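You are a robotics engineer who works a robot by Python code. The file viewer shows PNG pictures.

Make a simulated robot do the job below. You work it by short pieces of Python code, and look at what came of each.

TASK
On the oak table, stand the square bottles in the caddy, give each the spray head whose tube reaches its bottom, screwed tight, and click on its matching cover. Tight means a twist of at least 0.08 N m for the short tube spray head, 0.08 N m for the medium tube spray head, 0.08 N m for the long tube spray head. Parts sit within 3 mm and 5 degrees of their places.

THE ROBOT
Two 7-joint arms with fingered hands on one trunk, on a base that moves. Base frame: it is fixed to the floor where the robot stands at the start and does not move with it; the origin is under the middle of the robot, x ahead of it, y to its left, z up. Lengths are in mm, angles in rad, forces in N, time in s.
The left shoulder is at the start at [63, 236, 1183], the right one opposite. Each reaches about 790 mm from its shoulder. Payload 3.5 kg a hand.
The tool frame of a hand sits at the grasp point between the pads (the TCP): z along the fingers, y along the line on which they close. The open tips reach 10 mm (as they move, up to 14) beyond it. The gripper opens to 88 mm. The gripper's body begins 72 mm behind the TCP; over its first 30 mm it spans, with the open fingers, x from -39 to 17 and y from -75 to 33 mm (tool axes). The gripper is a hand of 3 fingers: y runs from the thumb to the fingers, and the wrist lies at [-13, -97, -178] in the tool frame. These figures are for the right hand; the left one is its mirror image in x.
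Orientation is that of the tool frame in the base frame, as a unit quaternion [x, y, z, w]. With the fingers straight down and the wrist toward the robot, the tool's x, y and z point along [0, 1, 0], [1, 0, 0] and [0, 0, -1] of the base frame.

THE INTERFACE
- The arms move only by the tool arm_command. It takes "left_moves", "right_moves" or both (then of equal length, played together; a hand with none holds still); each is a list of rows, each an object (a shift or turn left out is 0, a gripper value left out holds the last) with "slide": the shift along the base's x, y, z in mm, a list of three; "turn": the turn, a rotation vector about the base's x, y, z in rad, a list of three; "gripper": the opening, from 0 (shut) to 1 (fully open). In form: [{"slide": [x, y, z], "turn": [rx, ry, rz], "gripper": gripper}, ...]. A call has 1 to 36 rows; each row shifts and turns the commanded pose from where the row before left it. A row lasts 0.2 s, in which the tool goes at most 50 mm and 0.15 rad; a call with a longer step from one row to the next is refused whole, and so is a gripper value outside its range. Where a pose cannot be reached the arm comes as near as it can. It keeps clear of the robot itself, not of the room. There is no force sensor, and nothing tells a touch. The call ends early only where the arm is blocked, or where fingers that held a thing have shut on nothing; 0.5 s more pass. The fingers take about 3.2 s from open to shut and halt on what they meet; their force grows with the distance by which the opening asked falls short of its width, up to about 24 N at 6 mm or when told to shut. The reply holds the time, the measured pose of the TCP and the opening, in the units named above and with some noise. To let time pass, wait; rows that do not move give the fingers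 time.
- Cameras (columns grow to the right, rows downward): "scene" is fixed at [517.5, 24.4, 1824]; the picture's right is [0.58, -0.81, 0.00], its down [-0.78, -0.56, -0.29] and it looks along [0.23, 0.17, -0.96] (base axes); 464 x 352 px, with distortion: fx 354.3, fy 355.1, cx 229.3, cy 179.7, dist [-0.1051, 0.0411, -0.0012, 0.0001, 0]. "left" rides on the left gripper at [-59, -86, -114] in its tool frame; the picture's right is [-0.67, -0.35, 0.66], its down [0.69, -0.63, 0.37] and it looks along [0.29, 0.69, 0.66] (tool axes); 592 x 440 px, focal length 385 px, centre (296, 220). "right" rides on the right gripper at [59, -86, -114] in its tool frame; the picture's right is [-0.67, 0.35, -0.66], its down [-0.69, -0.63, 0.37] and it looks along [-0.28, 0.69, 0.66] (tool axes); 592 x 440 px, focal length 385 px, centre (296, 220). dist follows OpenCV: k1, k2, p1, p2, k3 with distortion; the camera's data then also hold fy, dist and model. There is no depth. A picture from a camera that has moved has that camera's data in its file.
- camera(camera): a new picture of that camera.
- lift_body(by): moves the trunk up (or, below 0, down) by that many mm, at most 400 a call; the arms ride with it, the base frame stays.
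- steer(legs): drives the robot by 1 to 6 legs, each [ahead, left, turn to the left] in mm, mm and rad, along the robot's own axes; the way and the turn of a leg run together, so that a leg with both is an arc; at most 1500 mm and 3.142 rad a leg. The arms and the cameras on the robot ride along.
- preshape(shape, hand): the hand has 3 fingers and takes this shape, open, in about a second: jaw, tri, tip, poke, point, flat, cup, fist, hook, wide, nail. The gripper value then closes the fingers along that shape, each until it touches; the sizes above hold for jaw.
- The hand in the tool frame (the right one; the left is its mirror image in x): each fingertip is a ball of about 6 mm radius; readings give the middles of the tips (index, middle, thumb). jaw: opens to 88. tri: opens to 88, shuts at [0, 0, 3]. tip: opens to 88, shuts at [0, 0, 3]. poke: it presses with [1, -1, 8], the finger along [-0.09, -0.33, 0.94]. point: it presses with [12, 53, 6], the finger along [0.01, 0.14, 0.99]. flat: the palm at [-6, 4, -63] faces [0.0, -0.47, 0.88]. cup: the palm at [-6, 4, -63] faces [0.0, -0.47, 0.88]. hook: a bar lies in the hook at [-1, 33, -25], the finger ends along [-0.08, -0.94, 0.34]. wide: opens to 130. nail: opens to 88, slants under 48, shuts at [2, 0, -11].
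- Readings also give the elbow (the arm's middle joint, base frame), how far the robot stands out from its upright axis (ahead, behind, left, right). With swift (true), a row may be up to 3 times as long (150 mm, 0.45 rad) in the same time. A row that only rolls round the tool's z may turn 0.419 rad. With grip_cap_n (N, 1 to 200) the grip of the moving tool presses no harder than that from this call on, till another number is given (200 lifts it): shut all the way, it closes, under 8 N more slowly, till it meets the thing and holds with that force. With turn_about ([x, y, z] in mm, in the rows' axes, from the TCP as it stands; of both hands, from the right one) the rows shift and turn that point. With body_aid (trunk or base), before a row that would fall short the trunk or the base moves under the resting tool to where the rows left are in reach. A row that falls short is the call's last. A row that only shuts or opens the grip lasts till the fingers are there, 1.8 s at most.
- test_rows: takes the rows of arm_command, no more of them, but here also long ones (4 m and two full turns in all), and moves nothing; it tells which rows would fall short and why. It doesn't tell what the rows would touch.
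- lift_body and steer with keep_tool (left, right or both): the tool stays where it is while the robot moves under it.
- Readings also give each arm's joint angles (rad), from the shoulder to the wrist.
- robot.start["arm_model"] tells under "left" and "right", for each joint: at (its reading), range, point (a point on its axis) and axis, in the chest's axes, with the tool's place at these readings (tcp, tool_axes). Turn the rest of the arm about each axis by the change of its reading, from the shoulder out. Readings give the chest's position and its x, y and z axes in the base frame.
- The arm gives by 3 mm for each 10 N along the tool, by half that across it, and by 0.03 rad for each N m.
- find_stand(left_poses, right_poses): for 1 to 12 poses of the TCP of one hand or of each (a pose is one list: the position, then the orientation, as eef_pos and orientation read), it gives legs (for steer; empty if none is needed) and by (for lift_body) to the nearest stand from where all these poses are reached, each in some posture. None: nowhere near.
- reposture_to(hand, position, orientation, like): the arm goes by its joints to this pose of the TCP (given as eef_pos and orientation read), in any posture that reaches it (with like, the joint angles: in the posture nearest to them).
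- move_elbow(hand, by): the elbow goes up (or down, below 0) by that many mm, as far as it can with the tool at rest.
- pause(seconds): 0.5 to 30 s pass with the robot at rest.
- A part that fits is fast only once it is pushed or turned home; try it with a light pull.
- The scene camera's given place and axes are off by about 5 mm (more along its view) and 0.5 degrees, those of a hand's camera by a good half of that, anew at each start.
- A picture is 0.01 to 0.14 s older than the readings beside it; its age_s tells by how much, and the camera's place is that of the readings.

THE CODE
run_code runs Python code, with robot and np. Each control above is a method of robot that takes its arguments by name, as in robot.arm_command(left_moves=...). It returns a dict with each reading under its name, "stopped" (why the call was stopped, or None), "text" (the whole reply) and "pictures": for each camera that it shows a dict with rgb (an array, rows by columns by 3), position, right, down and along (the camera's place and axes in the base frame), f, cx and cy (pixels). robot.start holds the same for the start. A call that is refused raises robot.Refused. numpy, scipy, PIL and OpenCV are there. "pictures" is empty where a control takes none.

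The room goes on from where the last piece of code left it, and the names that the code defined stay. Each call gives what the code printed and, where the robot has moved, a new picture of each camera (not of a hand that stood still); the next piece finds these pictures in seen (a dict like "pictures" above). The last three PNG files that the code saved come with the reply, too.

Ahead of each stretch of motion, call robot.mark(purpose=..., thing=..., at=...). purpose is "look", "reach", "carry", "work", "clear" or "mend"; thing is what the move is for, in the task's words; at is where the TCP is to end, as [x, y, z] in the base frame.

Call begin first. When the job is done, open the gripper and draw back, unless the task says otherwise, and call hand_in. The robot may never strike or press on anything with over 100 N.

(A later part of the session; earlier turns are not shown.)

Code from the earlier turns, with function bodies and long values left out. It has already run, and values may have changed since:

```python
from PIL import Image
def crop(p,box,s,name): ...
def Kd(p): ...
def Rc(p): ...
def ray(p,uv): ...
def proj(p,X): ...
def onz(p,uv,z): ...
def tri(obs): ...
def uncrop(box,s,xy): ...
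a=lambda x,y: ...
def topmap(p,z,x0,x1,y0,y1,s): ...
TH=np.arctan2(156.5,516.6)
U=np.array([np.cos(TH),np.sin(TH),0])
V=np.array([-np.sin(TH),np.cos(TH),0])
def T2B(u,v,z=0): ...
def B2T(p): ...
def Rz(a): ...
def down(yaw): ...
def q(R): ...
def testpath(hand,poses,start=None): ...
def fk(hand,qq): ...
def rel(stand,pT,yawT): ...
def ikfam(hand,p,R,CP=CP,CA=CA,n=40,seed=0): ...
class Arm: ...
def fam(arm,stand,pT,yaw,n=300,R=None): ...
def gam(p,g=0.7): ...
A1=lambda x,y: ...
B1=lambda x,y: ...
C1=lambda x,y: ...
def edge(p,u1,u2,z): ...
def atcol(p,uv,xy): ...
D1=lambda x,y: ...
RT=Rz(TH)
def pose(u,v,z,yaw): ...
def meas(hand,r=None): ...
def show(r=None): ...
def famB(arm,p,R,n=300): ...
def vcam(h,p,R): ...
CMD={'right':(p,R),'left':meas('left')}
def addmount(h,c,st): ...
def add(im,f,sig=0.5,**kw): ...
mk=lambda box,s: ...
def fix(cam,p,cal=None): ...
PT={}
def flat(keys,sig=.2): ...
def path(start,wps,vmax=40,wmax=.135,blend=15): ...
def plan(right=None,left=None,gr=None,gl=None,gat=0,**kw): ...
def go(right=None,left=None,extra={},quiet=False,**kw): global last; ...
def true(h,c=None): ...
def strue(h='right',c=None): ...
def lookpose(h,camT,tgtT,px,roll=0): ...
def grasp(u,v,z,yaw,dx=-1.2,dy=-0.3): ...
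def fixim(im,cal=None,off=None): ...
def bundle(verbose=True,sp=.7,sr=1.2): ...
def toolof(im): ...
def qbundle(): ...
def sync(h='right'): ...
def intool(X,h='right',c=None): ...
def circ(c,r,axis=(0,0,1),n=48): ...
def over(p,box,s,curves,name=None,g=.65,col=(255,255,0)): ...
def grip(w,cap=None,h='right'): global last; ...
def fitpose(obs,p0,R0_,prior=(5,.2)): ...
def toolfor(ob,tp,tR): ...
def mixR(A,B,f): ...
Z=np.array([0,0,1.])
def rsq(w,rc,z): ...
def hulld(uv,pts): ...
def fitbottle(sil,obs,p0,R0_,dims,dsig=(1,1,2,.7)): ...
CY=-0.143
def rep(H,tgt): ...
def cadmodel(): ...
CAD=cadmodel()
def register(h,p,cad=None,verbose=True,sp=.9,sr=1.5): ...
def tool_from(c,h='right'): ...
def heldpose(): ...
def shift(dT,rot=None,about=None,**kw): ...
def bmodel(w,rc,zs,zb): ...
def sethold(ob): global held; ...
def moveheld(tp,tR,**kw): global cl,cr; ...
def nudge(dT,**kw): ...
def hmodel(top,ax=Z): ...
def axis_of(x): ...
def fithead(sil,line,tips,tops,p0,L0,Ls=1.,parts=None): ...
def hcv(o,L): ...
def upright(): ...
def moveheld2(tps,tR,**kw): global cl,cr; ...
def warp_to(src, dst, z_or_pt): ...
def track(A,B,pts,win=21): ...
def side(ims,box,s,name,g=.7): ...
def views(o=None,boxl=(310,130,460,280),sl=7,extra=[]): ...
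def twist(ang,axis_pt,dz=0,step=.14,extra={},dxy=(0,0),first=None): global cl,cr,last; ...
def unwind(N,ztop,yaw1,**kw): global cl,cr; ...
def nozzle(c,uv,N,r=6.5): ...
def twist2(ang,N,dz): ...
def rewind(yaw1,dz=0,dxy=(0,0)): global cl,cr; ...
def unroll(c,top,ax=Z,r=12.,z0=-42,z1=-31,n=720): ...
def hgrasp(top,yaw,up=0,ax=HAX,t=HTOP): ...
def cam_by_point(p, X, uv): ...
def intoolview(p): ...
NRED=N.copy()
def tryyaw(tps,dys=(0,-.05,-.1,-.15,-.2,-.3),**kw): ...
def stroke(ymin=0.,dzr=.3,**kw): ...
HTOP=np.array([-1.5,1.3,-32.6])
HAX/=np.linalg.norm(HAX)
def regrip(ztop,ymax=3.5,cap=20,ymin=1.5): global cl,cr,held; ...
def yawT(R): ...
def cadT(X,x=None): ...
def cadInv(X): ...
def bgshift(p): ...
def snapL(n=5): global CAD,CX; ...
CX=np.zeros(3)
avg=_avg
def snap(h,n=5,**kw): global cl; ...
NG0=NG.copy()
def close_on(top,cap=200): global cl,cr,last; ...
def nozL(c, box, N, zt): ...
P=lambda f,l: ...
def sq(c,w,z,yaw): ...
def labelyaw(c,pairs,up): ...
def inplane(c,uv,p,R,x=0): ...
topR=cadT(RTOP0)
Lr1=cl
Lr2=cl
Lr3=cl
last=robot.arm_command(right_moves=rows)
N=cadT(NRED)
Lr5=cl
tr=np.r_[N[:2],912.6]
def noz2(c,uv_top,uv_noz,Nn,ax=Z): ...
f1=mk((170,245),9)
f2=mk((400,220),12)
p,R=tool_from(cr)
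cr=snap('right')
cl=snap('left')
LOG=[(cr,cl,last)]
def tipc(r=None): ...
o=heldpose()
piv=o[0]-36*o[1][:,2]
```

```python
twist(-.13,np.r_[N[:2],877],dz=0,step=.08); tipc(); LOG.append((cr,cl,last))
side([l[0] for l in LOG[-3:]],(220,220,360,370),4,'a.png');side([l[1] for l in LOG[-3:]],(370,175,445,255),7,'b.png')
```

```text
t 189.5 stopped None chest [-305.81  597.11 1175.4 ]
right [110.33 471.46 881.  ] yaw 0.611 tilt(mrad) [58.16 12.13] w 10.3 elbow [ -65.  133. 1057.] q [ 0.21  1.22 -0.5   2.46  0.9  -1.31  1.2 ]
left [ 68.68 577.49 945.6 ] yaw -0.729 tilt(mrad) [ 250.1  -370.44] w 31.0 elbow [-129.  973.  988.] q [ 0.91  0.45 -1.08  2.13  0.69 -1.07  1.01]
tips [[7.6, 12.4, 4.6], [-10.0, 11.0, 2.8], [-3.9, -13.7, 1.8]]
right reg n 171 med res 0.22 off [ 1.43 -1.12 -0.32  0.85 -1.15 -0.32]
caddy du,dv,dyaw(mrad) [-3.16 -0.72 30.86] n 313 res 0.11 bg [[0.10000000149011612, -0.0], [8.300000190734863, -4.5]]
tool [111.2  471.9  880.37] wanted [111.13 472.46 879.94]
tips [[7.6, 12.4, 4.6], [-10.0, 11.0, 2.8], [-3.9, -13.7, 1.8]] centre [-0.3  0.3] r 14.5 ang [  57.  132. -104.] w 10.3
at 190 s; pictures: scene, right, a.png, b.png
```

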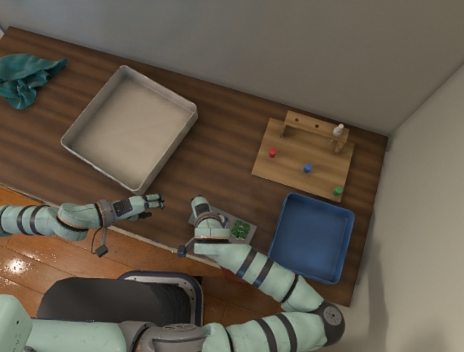

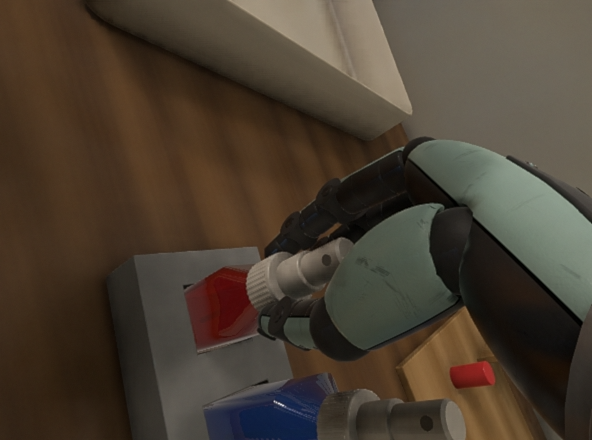

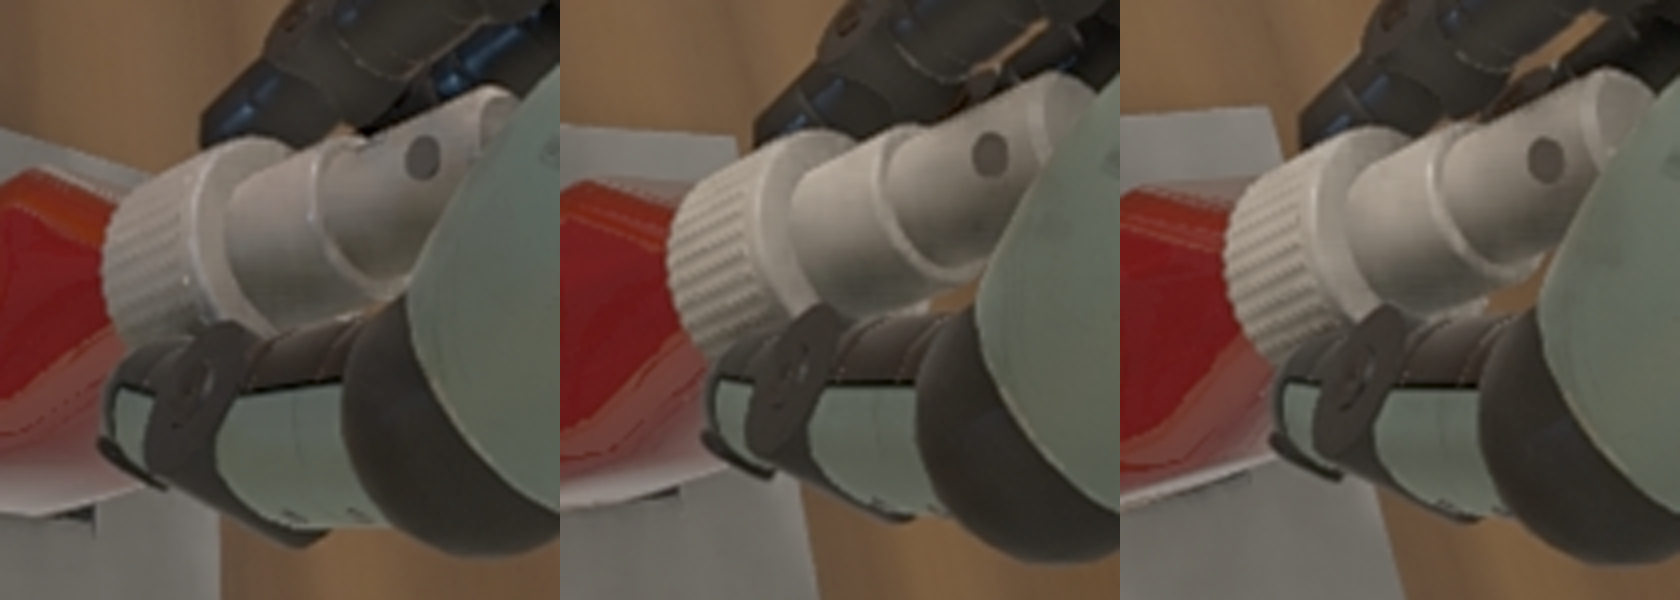

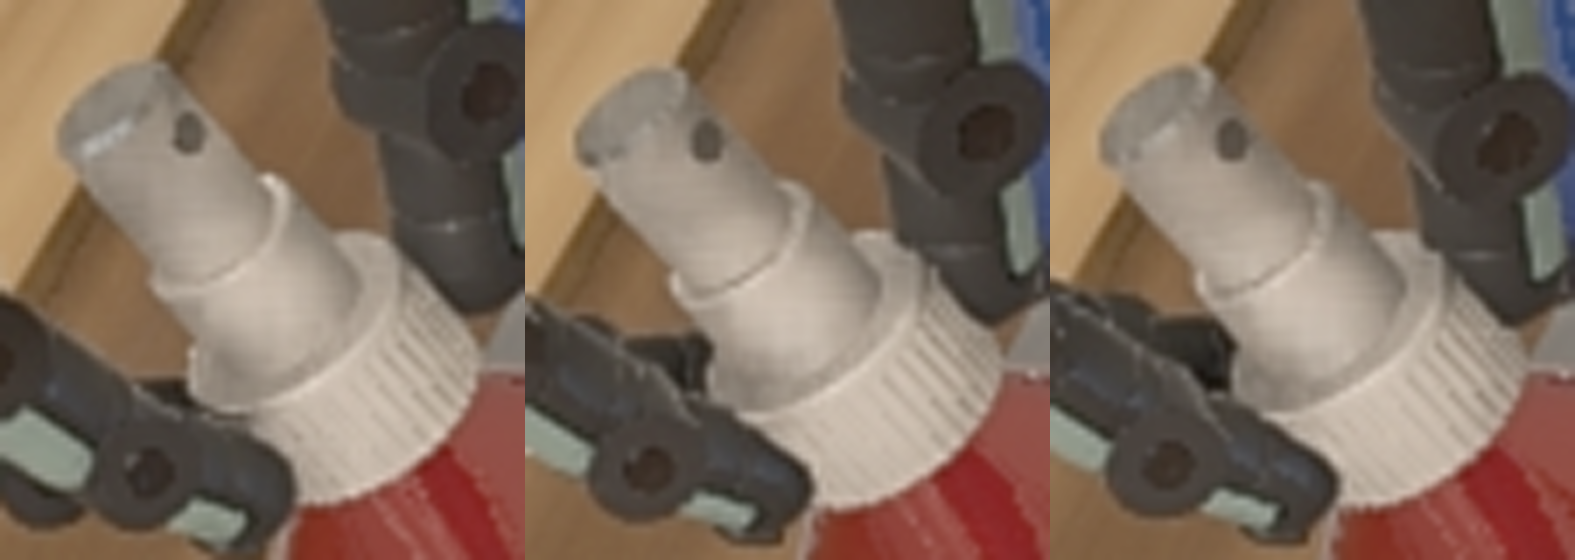

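```python
twist(-.15,np.r_[N[:2],877],dz=0,step=.08); tipc(); LOG.append((cr,cl,last))
side([l[0] for l in LOG[-3:]],(220,220,360,370),4,'a.png');side([l[1] for l in LOG[-3:]],(370,175,445,255),7,'b.png')
```

```text
t 190.4 stopped None chest [-305.97  596.95 1176.4 ]
right [110.5  472.04 881.  ] yaw 0.465 tilt(mrad) [56.59  1.98] w 11.0 elbow [ -60.  147. 1041.] q [ 0.23  1.15 -0.51  2.48  0.87 -1.5   1.4 ]
left [ 68.26 577.83 945.7 ] yaw -0.729 tilt(mrad) [ 250.1  -370.44] w 31.0 elbow [-129.  973.  988.] q [ 0.91  0.45 -1.08  2.13  0.69 -1.07  1.01]
tips [[7.2, 11.0, 2.8], [-9.3, 11.7, 2.9], [-0.6, -15.5, 2.2]]
right reg n 179 med res 0.22 off [ 1.1  -0.93 -0.87  0.44 -1.04 -0.92]
caddy du,dv,dyaw(mrad) [-2.97 -0.87 29.92] n 304 res 0.10 bg [[1.100000023841858, 0.20000000298023224], [12.899999618530273, -6.699999809265137]]
tool [111.59 472.41 880.42] wanted [111.31 471.97 880.37]
tips [[7.2, 11.0, 2.8], [-9.3, 11.7, 2.9], [-0.6, -15.5, 2.2]] centre [-1.6 -0.8] r 14.7 ang [ 53. 122. -86.] w 11.0
at 190 s; pictures: scene, right, a.png, b.png
```

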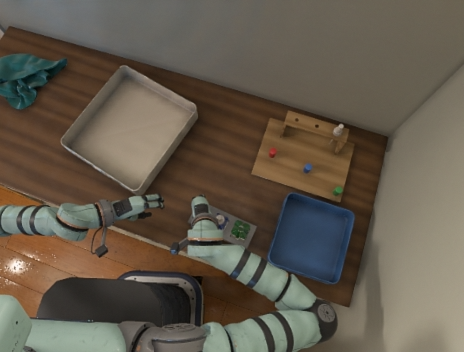

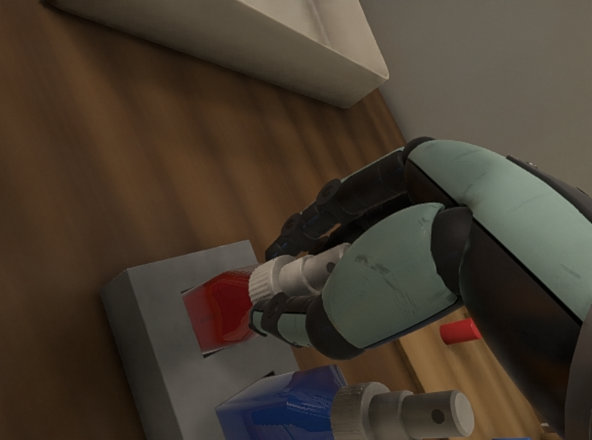

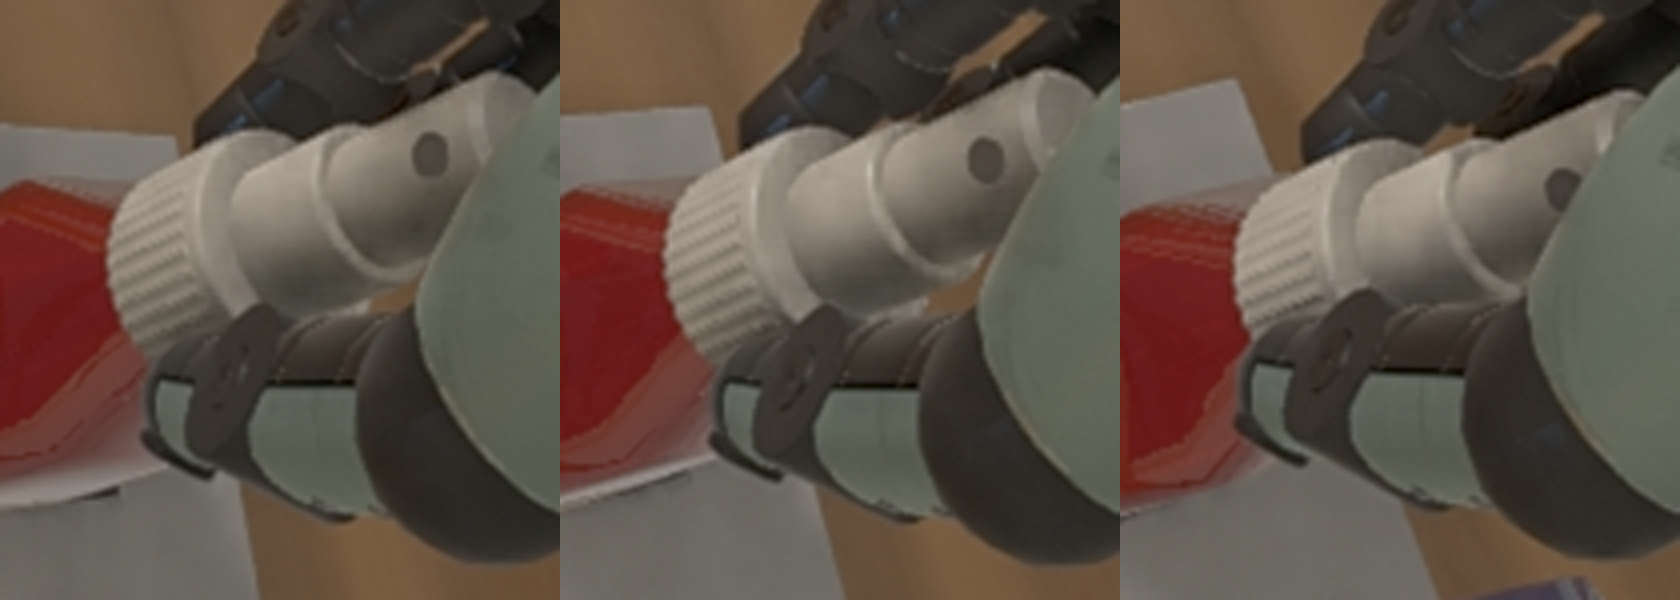

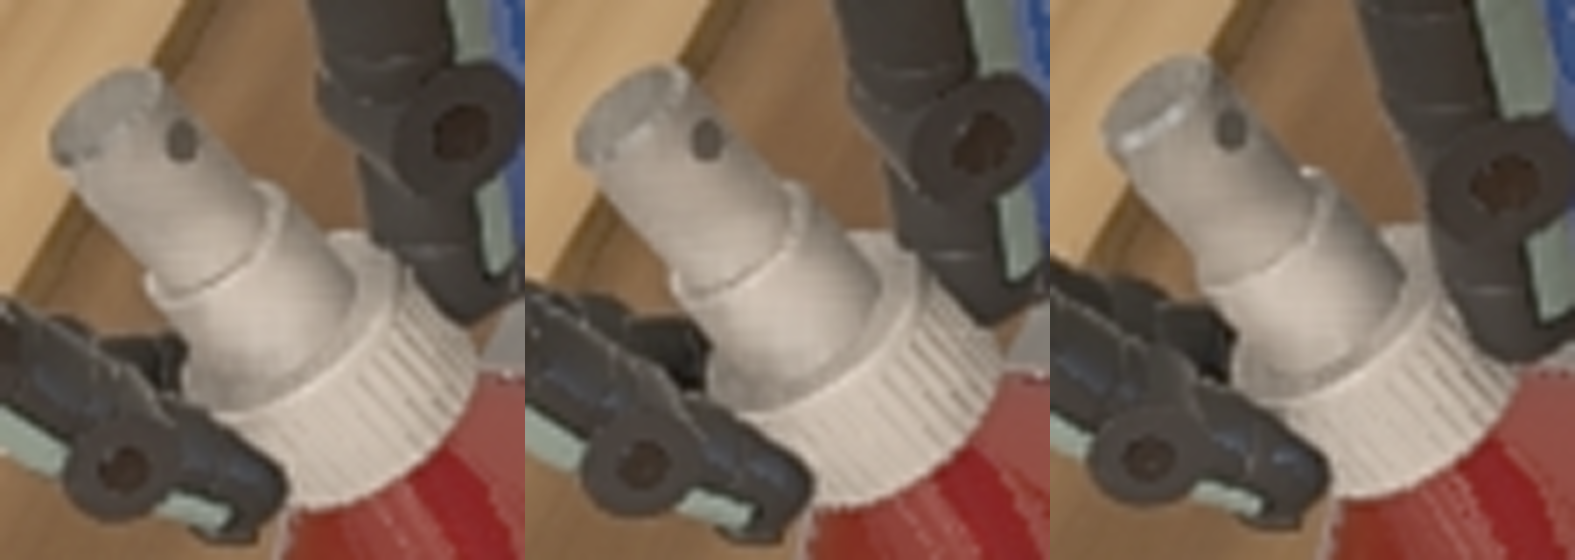

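```python
twist(-.2,np.r_[N[:2],877],dz=0,step=.06,extra={'grip_cap_n':13},first={'gripper':0.}); tipc(); LOG.append((cr,cl,last))
side([l[0] for l in LOG[-3:]],(220,220,360,370),4,'a.png');side([l[1] for l in LOG[-3:]],(370,175,445,255),7,'b.png')
```

```text
t 191.8 stopped None chest [-305.58  596.52 1176.  ]
right [112.35 472.63 879.  ] yaw 0.252 tilt(mrad) [ 60.57 -11.18] w 8.6 elbow [ -61.  163. 1010.] q [ 0.25  1.03 -0.53  2.49  0.87 -1.8   1.66]
left [ 68.54 578.06 945.7 ] yaw -0.731 tilt(mrad) [ 250.29 -372.56] w 31.0 elbow [-129.  973.  988.] q [ 0.91  0.45 -1.08  2.13  0.69 -1.07  1.01]
tips [[4.4, 5.3, 2.3], [-8.7, 8.9, 1.7], [9.2, -0.2, -2.4]]
right reg n 181 med res 0.30 off [ 0.91 -0.54  1.26 -0.72 -1.28 -0.31]
caddy du,dv,dyaw(mrad) [-4.86 -3.92 39.56] n 314 res 0.10 bg [[0.6000000238418579, 0.0]]
tool [113.14 473.11 879.35] wanted [111.83 472.41 880.42]
tips [[4.4, 5.3, 2.3], [-8.7, 8.9, 1.7], [9.2, -0.2, -2.4]] centre [-6.6 -9.2] r 18.2 ang [53. 97. 30.] w 8.6
at 192 s; pictures: scene, right, a.png, b.png
```

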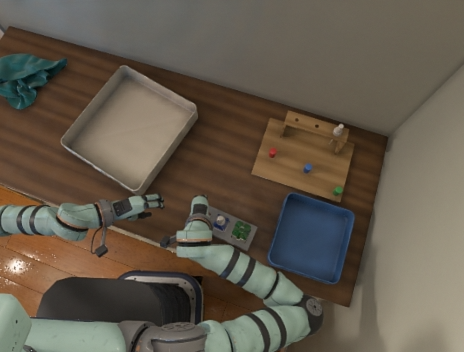

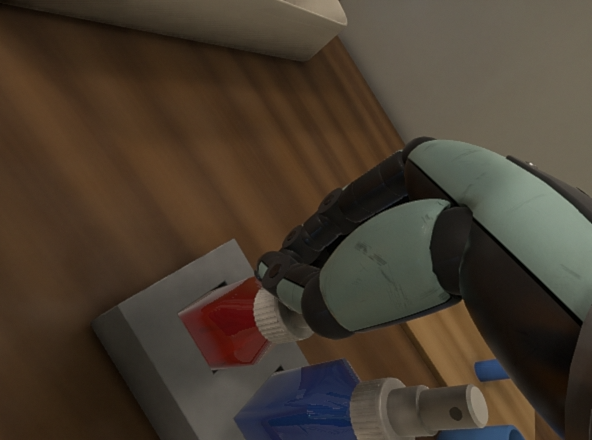

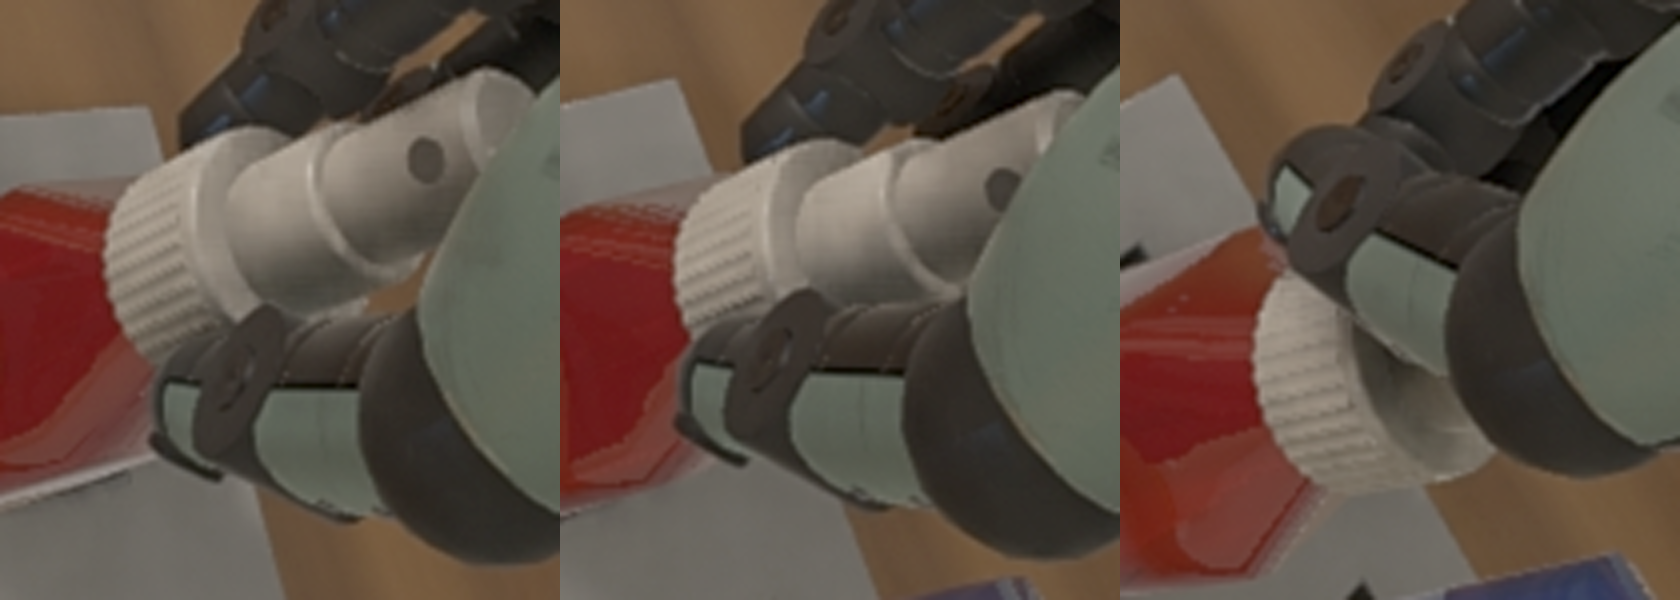

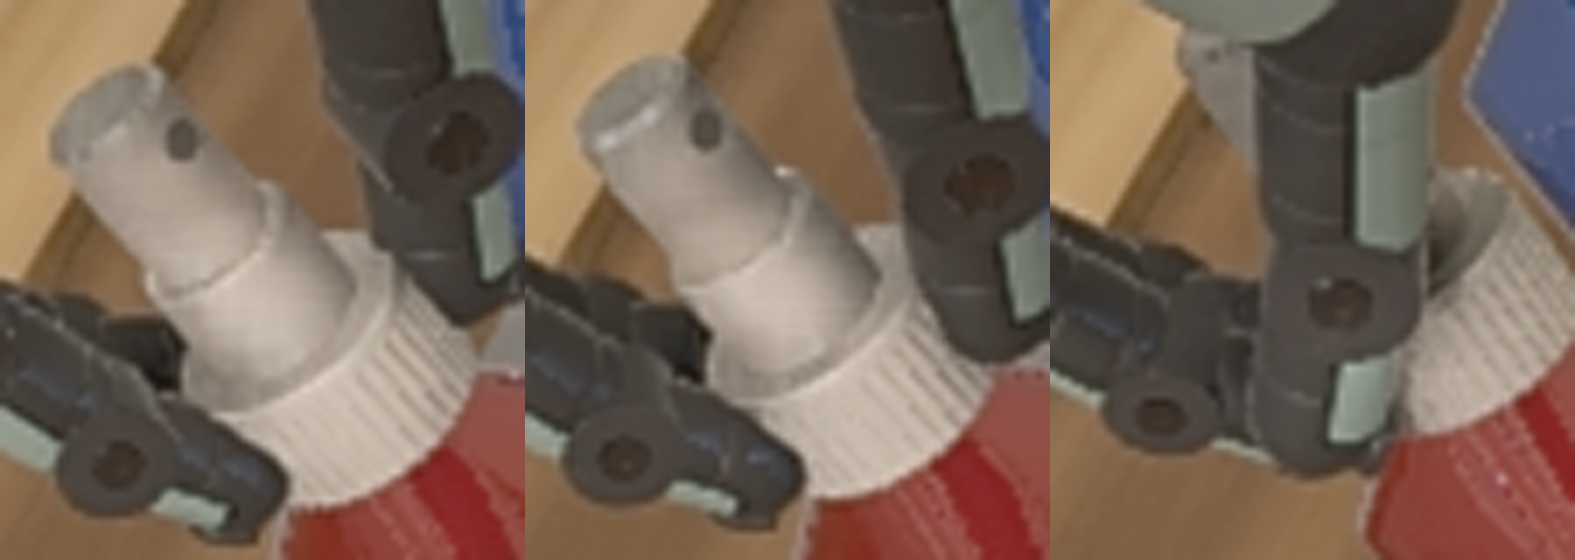

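```python
N=cadT(NRED); tr=np.r_[N[:2],912.6]
p,R=tool_from(cr); print(R.T@(N-p)); ex=R[:,0].copy();ex[2]=0;ey=R[:,1].copy();ey[2]=0
robot.mark(purpose='mend',thing='short tube spray head',at=[float(N[0]),float(N[1]),880.])
rows=[{'slide':(3*ex).tolist(),'gripper':35/88},{'slide':(3.5*ex).tolist()},{'slide':(.5*ex-.5*ey).tolist()},{'slide':(-.5*ey).tolist()},{'slide':(-1*ey).tolist()},{'slide':(-1*ey-.5*ex).tolist()},{'slide':(-1*ey-2*ex).tolist()}]
CMD['right']=(p+np.sum([r['slide'] for r in rows],0),R)
out,poses=plan(right=[hgrasp(tr,y,0,HAX,HTOP) for y in np.linspace(yawT(R),1.05,4)[1:]],wmax=.145,blend=0)
rows+=out['right_moves']; t=robot.test_rows(right_moves=rows)['text']; print(t[:80]); assert 'fall short' not in t
last=robot.arm_command(right_moves=rows); show(); cr=snap('right');cl=snap('left'); N=cadT(NRED); tr=np.r_[N[:2],912.6]; LOG.append((cr,cl,last))
over(cr,(130,180,390,400),4,hmodel(tr),'a.png');Image.fromarray(np.hstack([over(LOG[0][1],(350,165,480,295),6,[]),over(cl,(350,165,480,295),6,hmodel(tr))])).save('b.png')
```

```text
[-3.9  -4.69 -1.5 ]
every row is in reach
right fingertips at the last pose, as now bent (base frame
t 195.1 stopped None chest [-306.    594.77 1176.8 ]
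right [107.98 468.2  878.3 ] yaw 1.051 tilt(mrad) [58.09 33.71] w 33.5 elbow [ -58.  115. 1121.] q [ 0.27  1.43 -0.57  2.35  1.14 -0.82  0.53]
left [ 68.68 577.49 945.5 ] yaw -0.729 tilt(mrad) [ 250.1  -370.44] w 31.0 elbow [-129.  973.  988.] q [ 0.91  0.45 -1.08  2.13  0.69 -1.07  1.01]
tips [[4.7, 23.5, 3.8], [-9.8, 23.7, 3.0], [0.3, -24.1, 3.0]]
right reg n 142 med res 0.24 off [ 0.95  0.42 -1.03  0.5  -1.06 -1.38]
caddy du,dv,dyaw(mrad) [-4.86 -3.59 39.63] n 317 res 0.10 bg [[-0.0, -0.0], [-19.5, 12.0]]
at 195 s; pictures: scene, right, a.png, b.png
```

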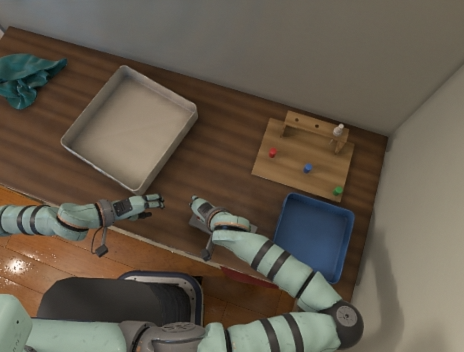

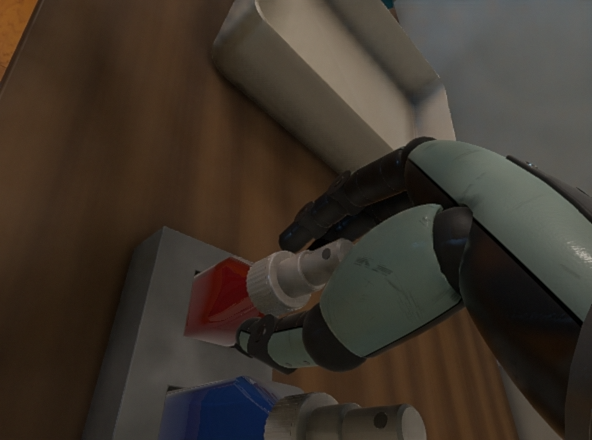

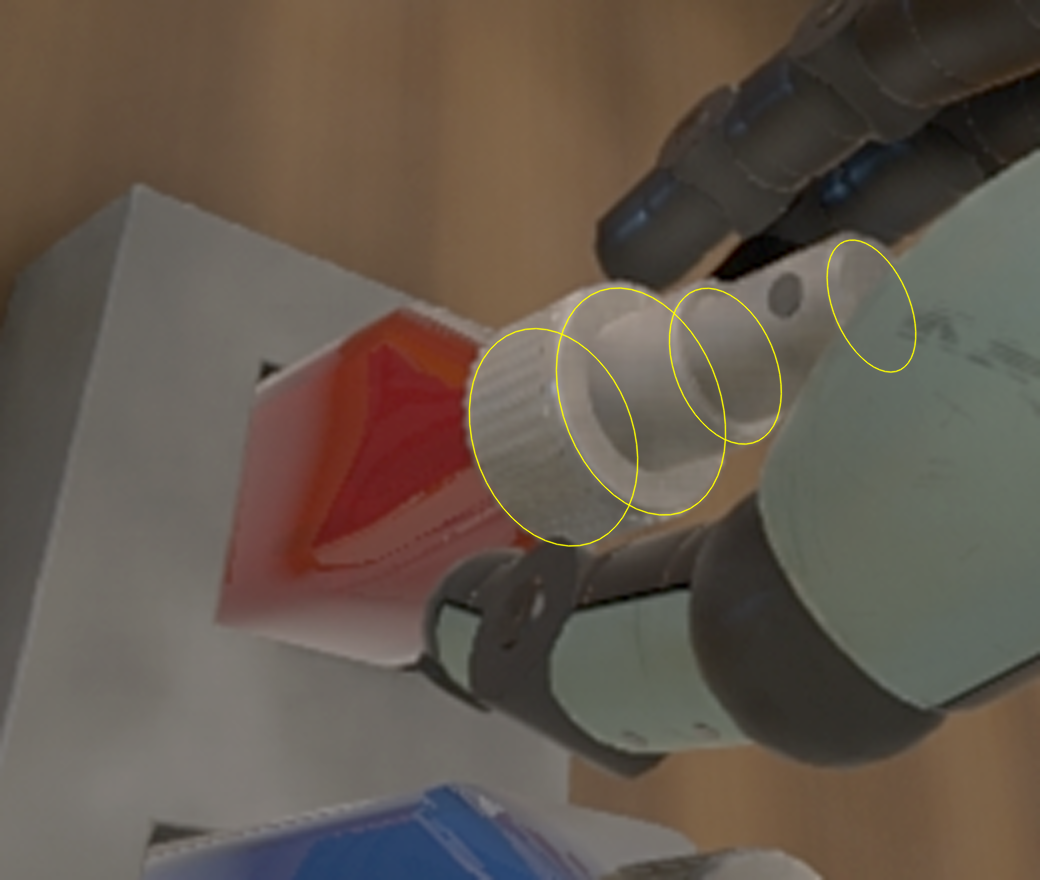

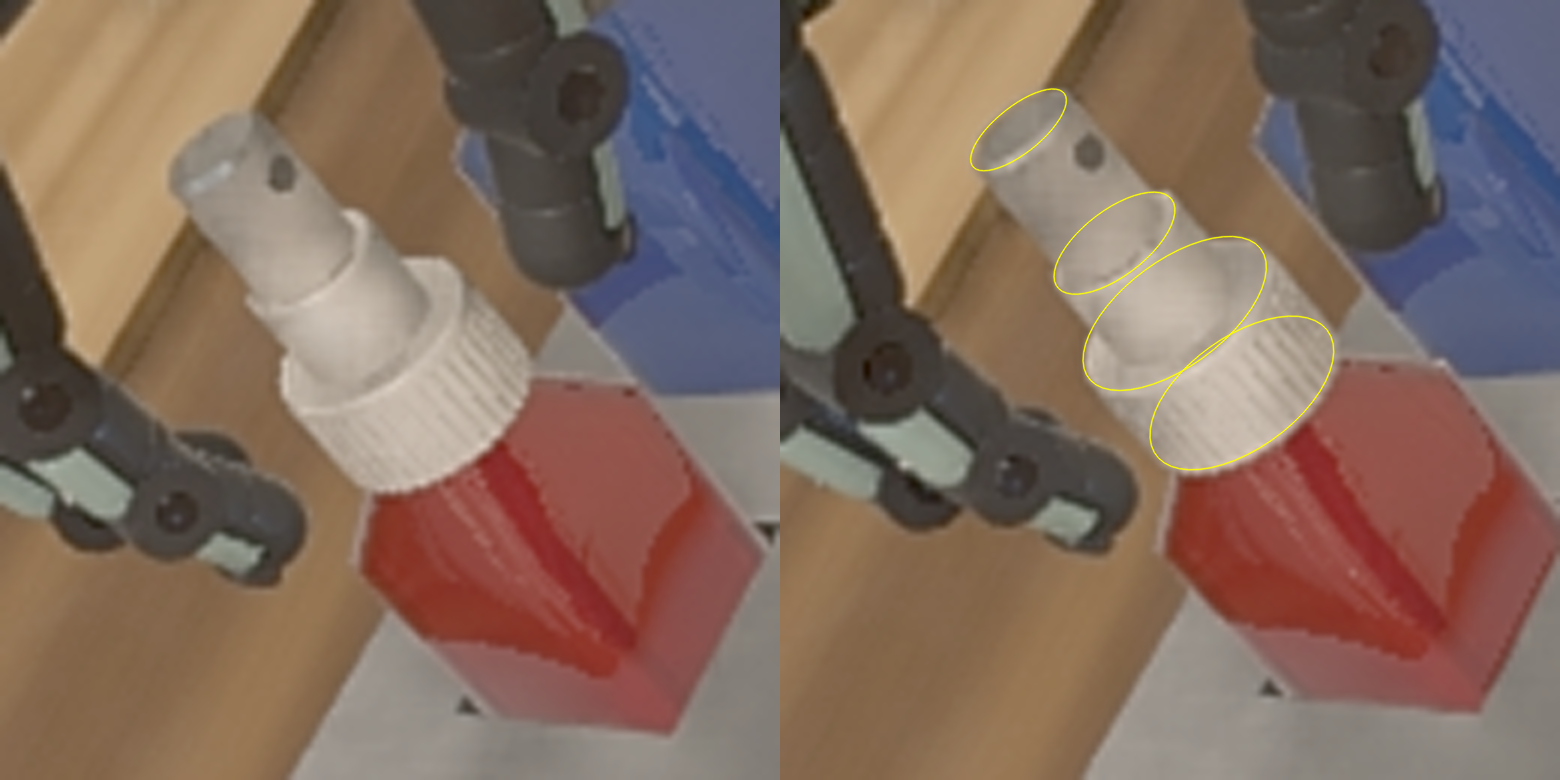

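```python
h3=PT['h3']; print(B2T(h3)); NG=cadT(NG0); print(B2T(NG)); print(np.round(robot.start['arm_model']['right']['range'],2))
for y in (0.,.3,.6,.9,1.2):
    t=testpath('right',[hgrasp(tr,1.0,65,HAX,HTOP),hgrasp(h3,y,50,HAX,HTOP),hgrasp(h3,y,0,HAX,HTOP),hgrasp(h3,y,98,HAX,HTOP),hgrasp(NG,2.2,140,HAX,HTOP),hgrasp(NG,2.2,40,HAX,HTOP)],last)['text']
    print(y,t[:300].split('right fingertips')[0])
```

```text
[445.15 178.82 951.49]
[ 96.85 353.63 912.3 ]
[[-1.15  2.97]
 [-0.4   2.57]
 [-2.57  2.57]
 [ 0.03  2.51]
 [-2.86  2.86]
 [-2.86  2.86]
 [-3.    3.  ]]
0.0 right hand would fall short: row 5 (row 5: joint 5 at its end (1 is at the shoulder); short by 9.0 mm and 0.052 rad; another posture of the arm reaches the last pose; with body_aid the robot looks for a place from which the rows are in reach)

0.3 right hand would fall short: row 5 (row 5: joint 5 at its end (1 is at the shoulder); short by 13.0 mm and 0.052 rad; another posture of the arm reaches the last pose; with body_aid the robot looks for a place from which the rows are in reach)

0.6 right hand would fall short: row 2, 3, 4 (row 2: the arm is stretched; short by 24.0 mm and 0.017 rad; another posture of the arm reaches the last pose; with body_aid the robot looks for a place from which the rows are in reach)

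0.9 right hand would fall short: row 2, 3, 4, 5 (row 2: the arm is stretched; short by 53.0 mm and 0.017 rad; another posture of the arm reaches the last pose; with body_aid the robot looks for a place from which the rows are in reach)

1.2 right hand would fall short: row 2, 3, 4, 5, 6 (row 2: the arm is stretched; short by 81.0 mm and 0.035 rad; another posture of the arm reaches the last pose; with body_aid the robot looks for a place from which the rows are in reach)
at 195 s; pictures: scene
```

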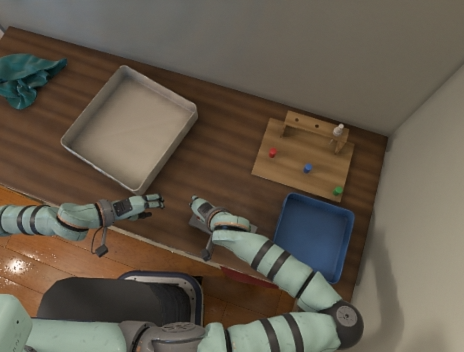

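```python
robot.mark(purpose='reach',thing='long tube spray head',at=hgrasp(h3,.1,0,HAX,HTOP)[0].tolist())
CMD['right']=tool_from(cr)
go(right=[hgrasp(tr,1.05,50,HAX,HTOP),hgrasp(tr+45*U-10*V,1.0,72,HAX,HTOP),hgrasp(h3-50*U+35*V,.2,55,HAX,HTOP),hgrasp(h3,.1,48,HAX,HTOP)],gr=38,gat=4,vmax=42)
pr=avg('right',5); c_=fix('right',pr)
over(c_,(130,180,390,400),4,hmodel(h3),'a.png'); print(proj(c_,h3))
cl=snap('left'); over(cl,(330,50,590,340),4,[],'b.png')
```

```text
t 199.2 stopped None chest [-303.44  595.98 1176.  ]
right [446.1  179.16 966.6 ] yaw 0.101 tilt(mrad) [ 57.69 -19.81] w 35.8 elbow [  54.  202. 1138.] q [ 0.97  1.21 -0.57  0.73  1.67 -1.07  0.1 ]
left [ 68.71 577.59 945.6 ] yaw -0.729 tilt(mrad) [ 250.1  -370.44] w 31.0 elbow [-129.  973.  988.] q [ 0.91  0.45 -1.08  2.13  0.69 -1.07  1.01]
tips [[4.7, 24.4, 4.2], [-9.7, 25.2, 2.5], [-0.1, -25.0, 3.1]]
[[260.81 294.43]]
caddy du,dv,dyaw(mrad) [-4.9  -3.72 39.83] n 316 res 0.08 bg [[0.8999999761581421, 0.20000000298023224], [0.20000000298023224, 0.10000000149011612]]
at 199 s; pictures: scene, right, a.png, b.png
```

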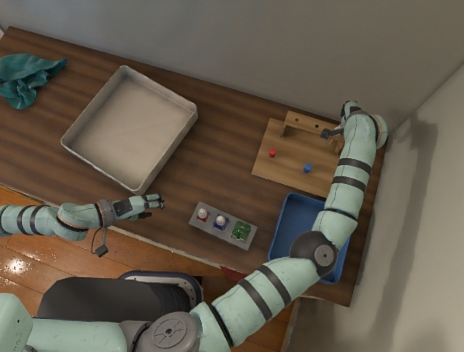

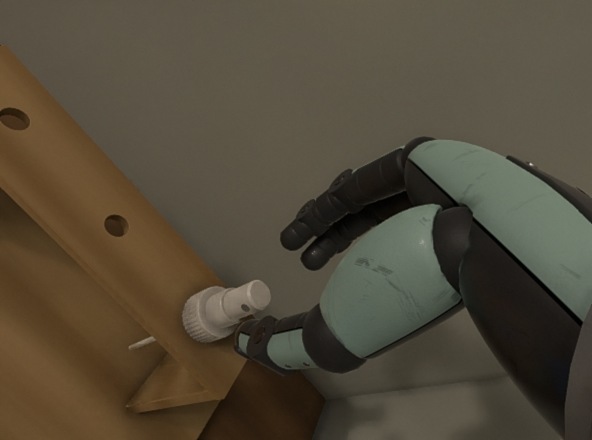

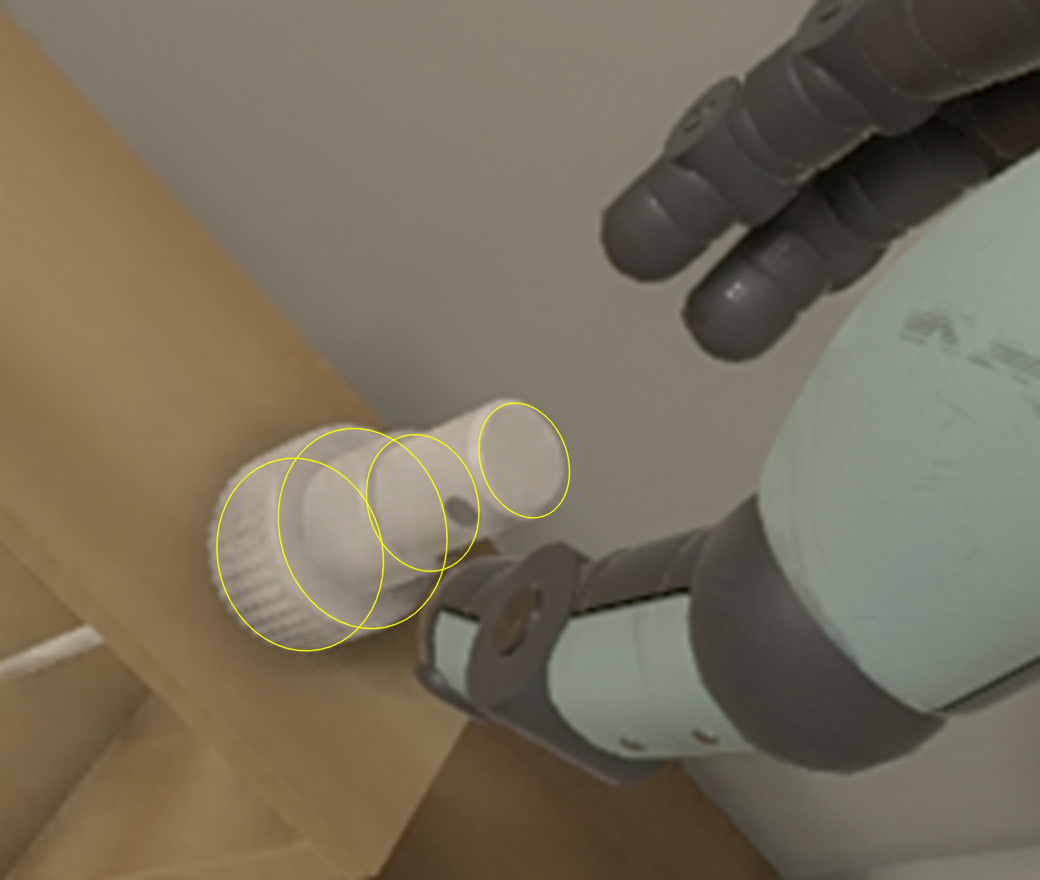

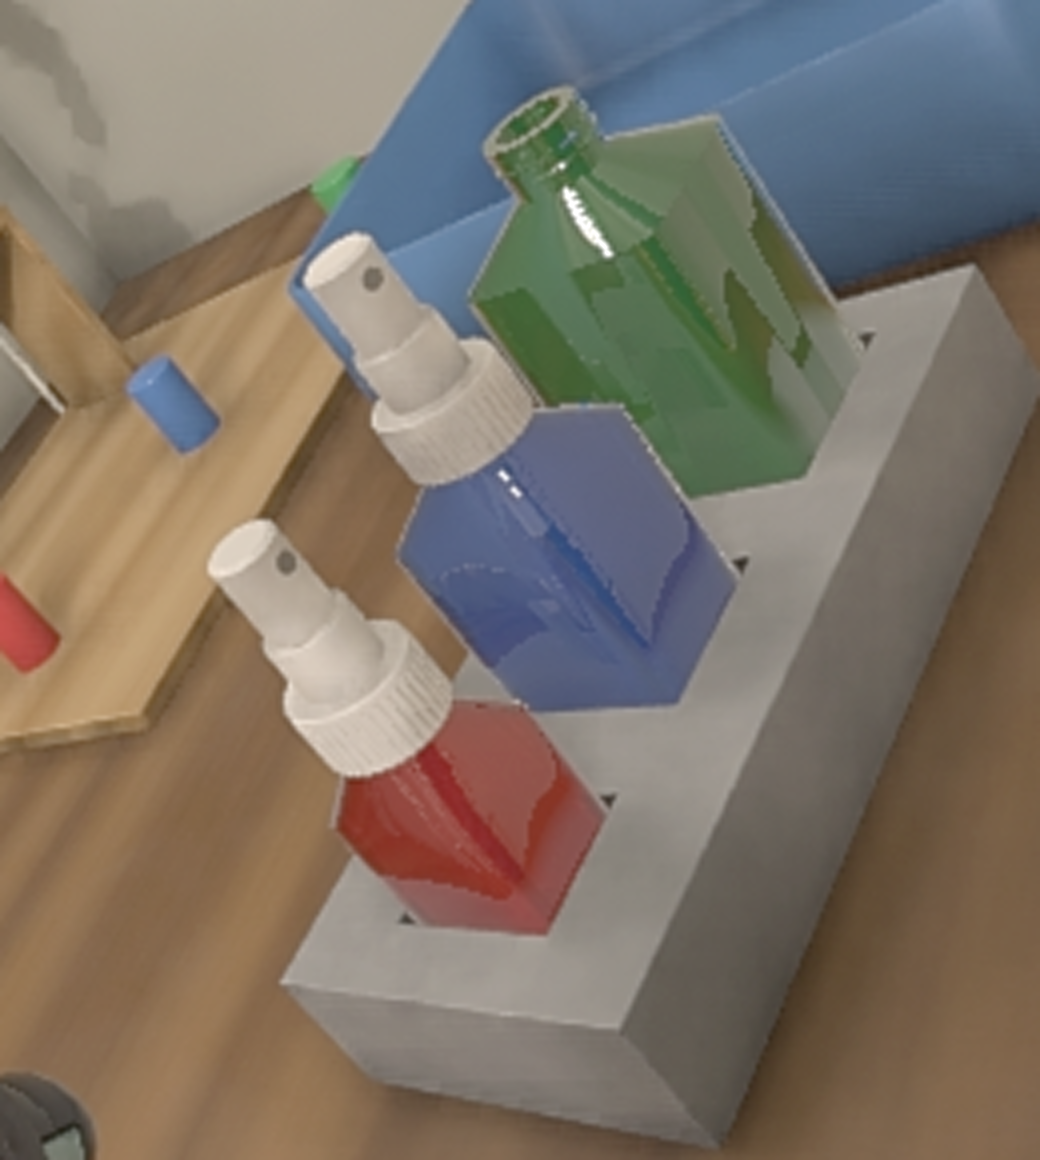

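```python
CMD['right']=tool_from(cam_by_point(pr,h3,(259.7,294.2)))
go(right=[hgrasp(h3,.1,0,HAX,HTOP)],vmax=20)
pr2=avg('right',5); c_=fix('right',pr2); over(c_,(200,200,400,380),6,hmodel(h3),'a.png')
c00=fix('right',vcam('right',np.zeros(3),np.eye(3))); c00['rgb']=pr2['rgb']; over(c00,(200,200,400,380),6,hmodel(HTOP,HAX),'b.png')
```

```text
t 200.3 stopped None chest [-303.35  595.95 1176.  ]
right [445.15 179.45 918.4 ] yaw 0.103 tilt(mrad) [ 58.73 -24.13] w 35.8 elbow [  51.  209. 1115.] q [ 0.91  1.14 -0.57  0.68  1.63 -0.96  0.03]
left [ 68.81 577.56 945.6 ] yaw -0.729 tilt(mrad) [ 250.1  -370.44] w 31.0 elbow [-129.  973.  988.] q [ 0.91  0.45 -1.08  2.13  0.69 -1.07  1.01]
tips [[4.7, 24.4, 4.2], [-9.7, 25.2, 2.5], [-0.1, -25.0, 3.1]]
at 200 s; pictures: scene, right, a.png, b.png
```

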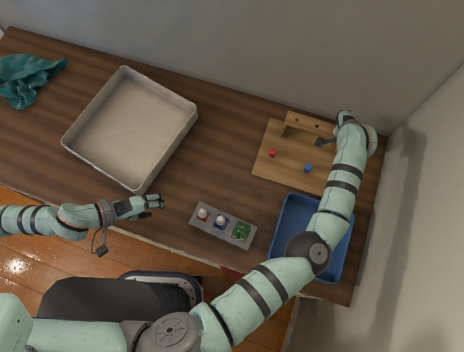

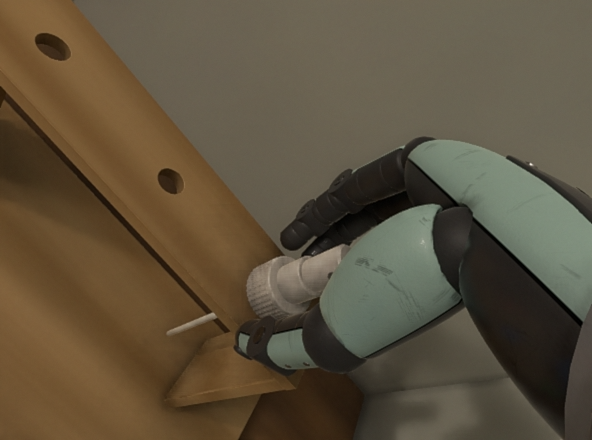

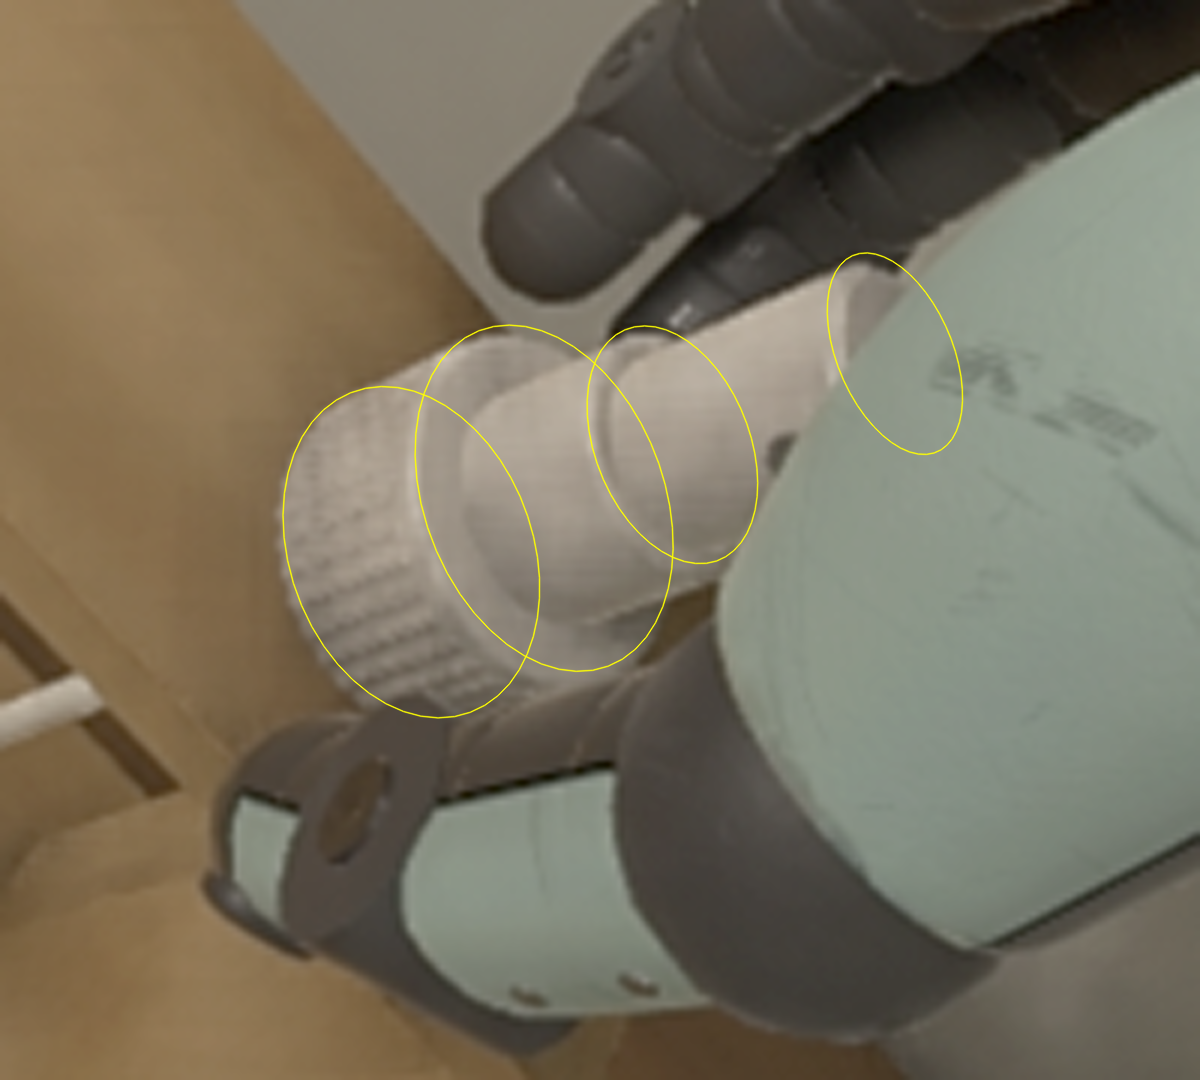

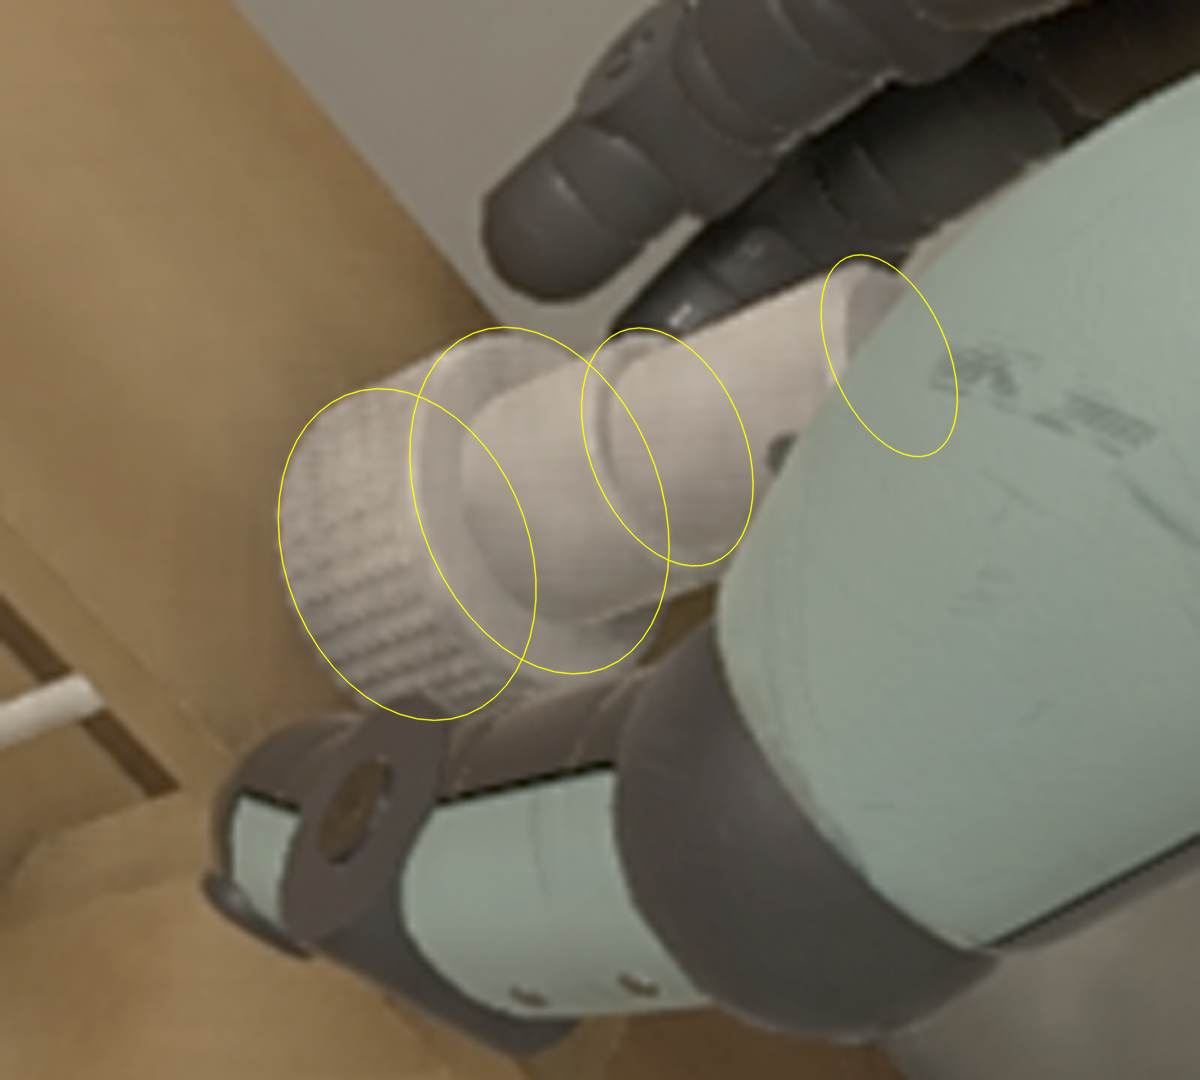

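```python
grip(0,14); tipc()
pr3=avg('right',5); c00['rgb']=pr3['rgb']; L=129.7
over(c00,(150,200,400,380),5,hmodel(HTOP,HAX)+[np.array([HTOP-43*HAX,HTOP-L*HAX])],'a.png')
for y in (1.6,1.8,2.0,2.2):
    t=testpath('right',[hgrasp(h3,.1,98,HAX,HTOP),hgrasp((h3+NG)/2,1.,120,HAX,HTOP),hgrasp(NG,y,138,HAX,HTOP),hgrasp(NG,y,40,HAX,HTOP)],last)['text']
    print(y,t[:300].split('right fingertips')[0])
```

```text
t 202.2 stopped None chest [-303.55  596.32 1176.1 ]
right [445.22 179.01 918.9 ] yaw 0.103 tilt(mrad) [ 56.92 -28.21] w 12.9 elbow [  51.  211. 1119.] q [ 0.92  1.14 -0.57  0.68  1.64 -0.97  0.03]
left [ 68.71 577.59 945.6 ] yaw -0.729 tilt(mrad) [ 250.1  -370.44] w 31.0 elbow [-129.  973.  988.] q [ 0.91  0.45 -1.08  2.13  0.69 -1.07  1.01]
tips [[6.3, 8.5, 4.3], [-9.2, 11.1, 3.1], [0.0, -19.5, 2.5]]
tips [[6.3, 8.5, 4.3], [-9.2, 11.1, 3.1], [0.0, -19.5, 2.5]] centre [-3.8 -3.9] r 16.0 ang [ 51. 110. -76.] w 12.9
1.6 every row is in reach

1.8 every row is in reach

2.0 every row is in reach

2.2 every row is in reach
at 202 s; pictures: scene, right, a.png
```

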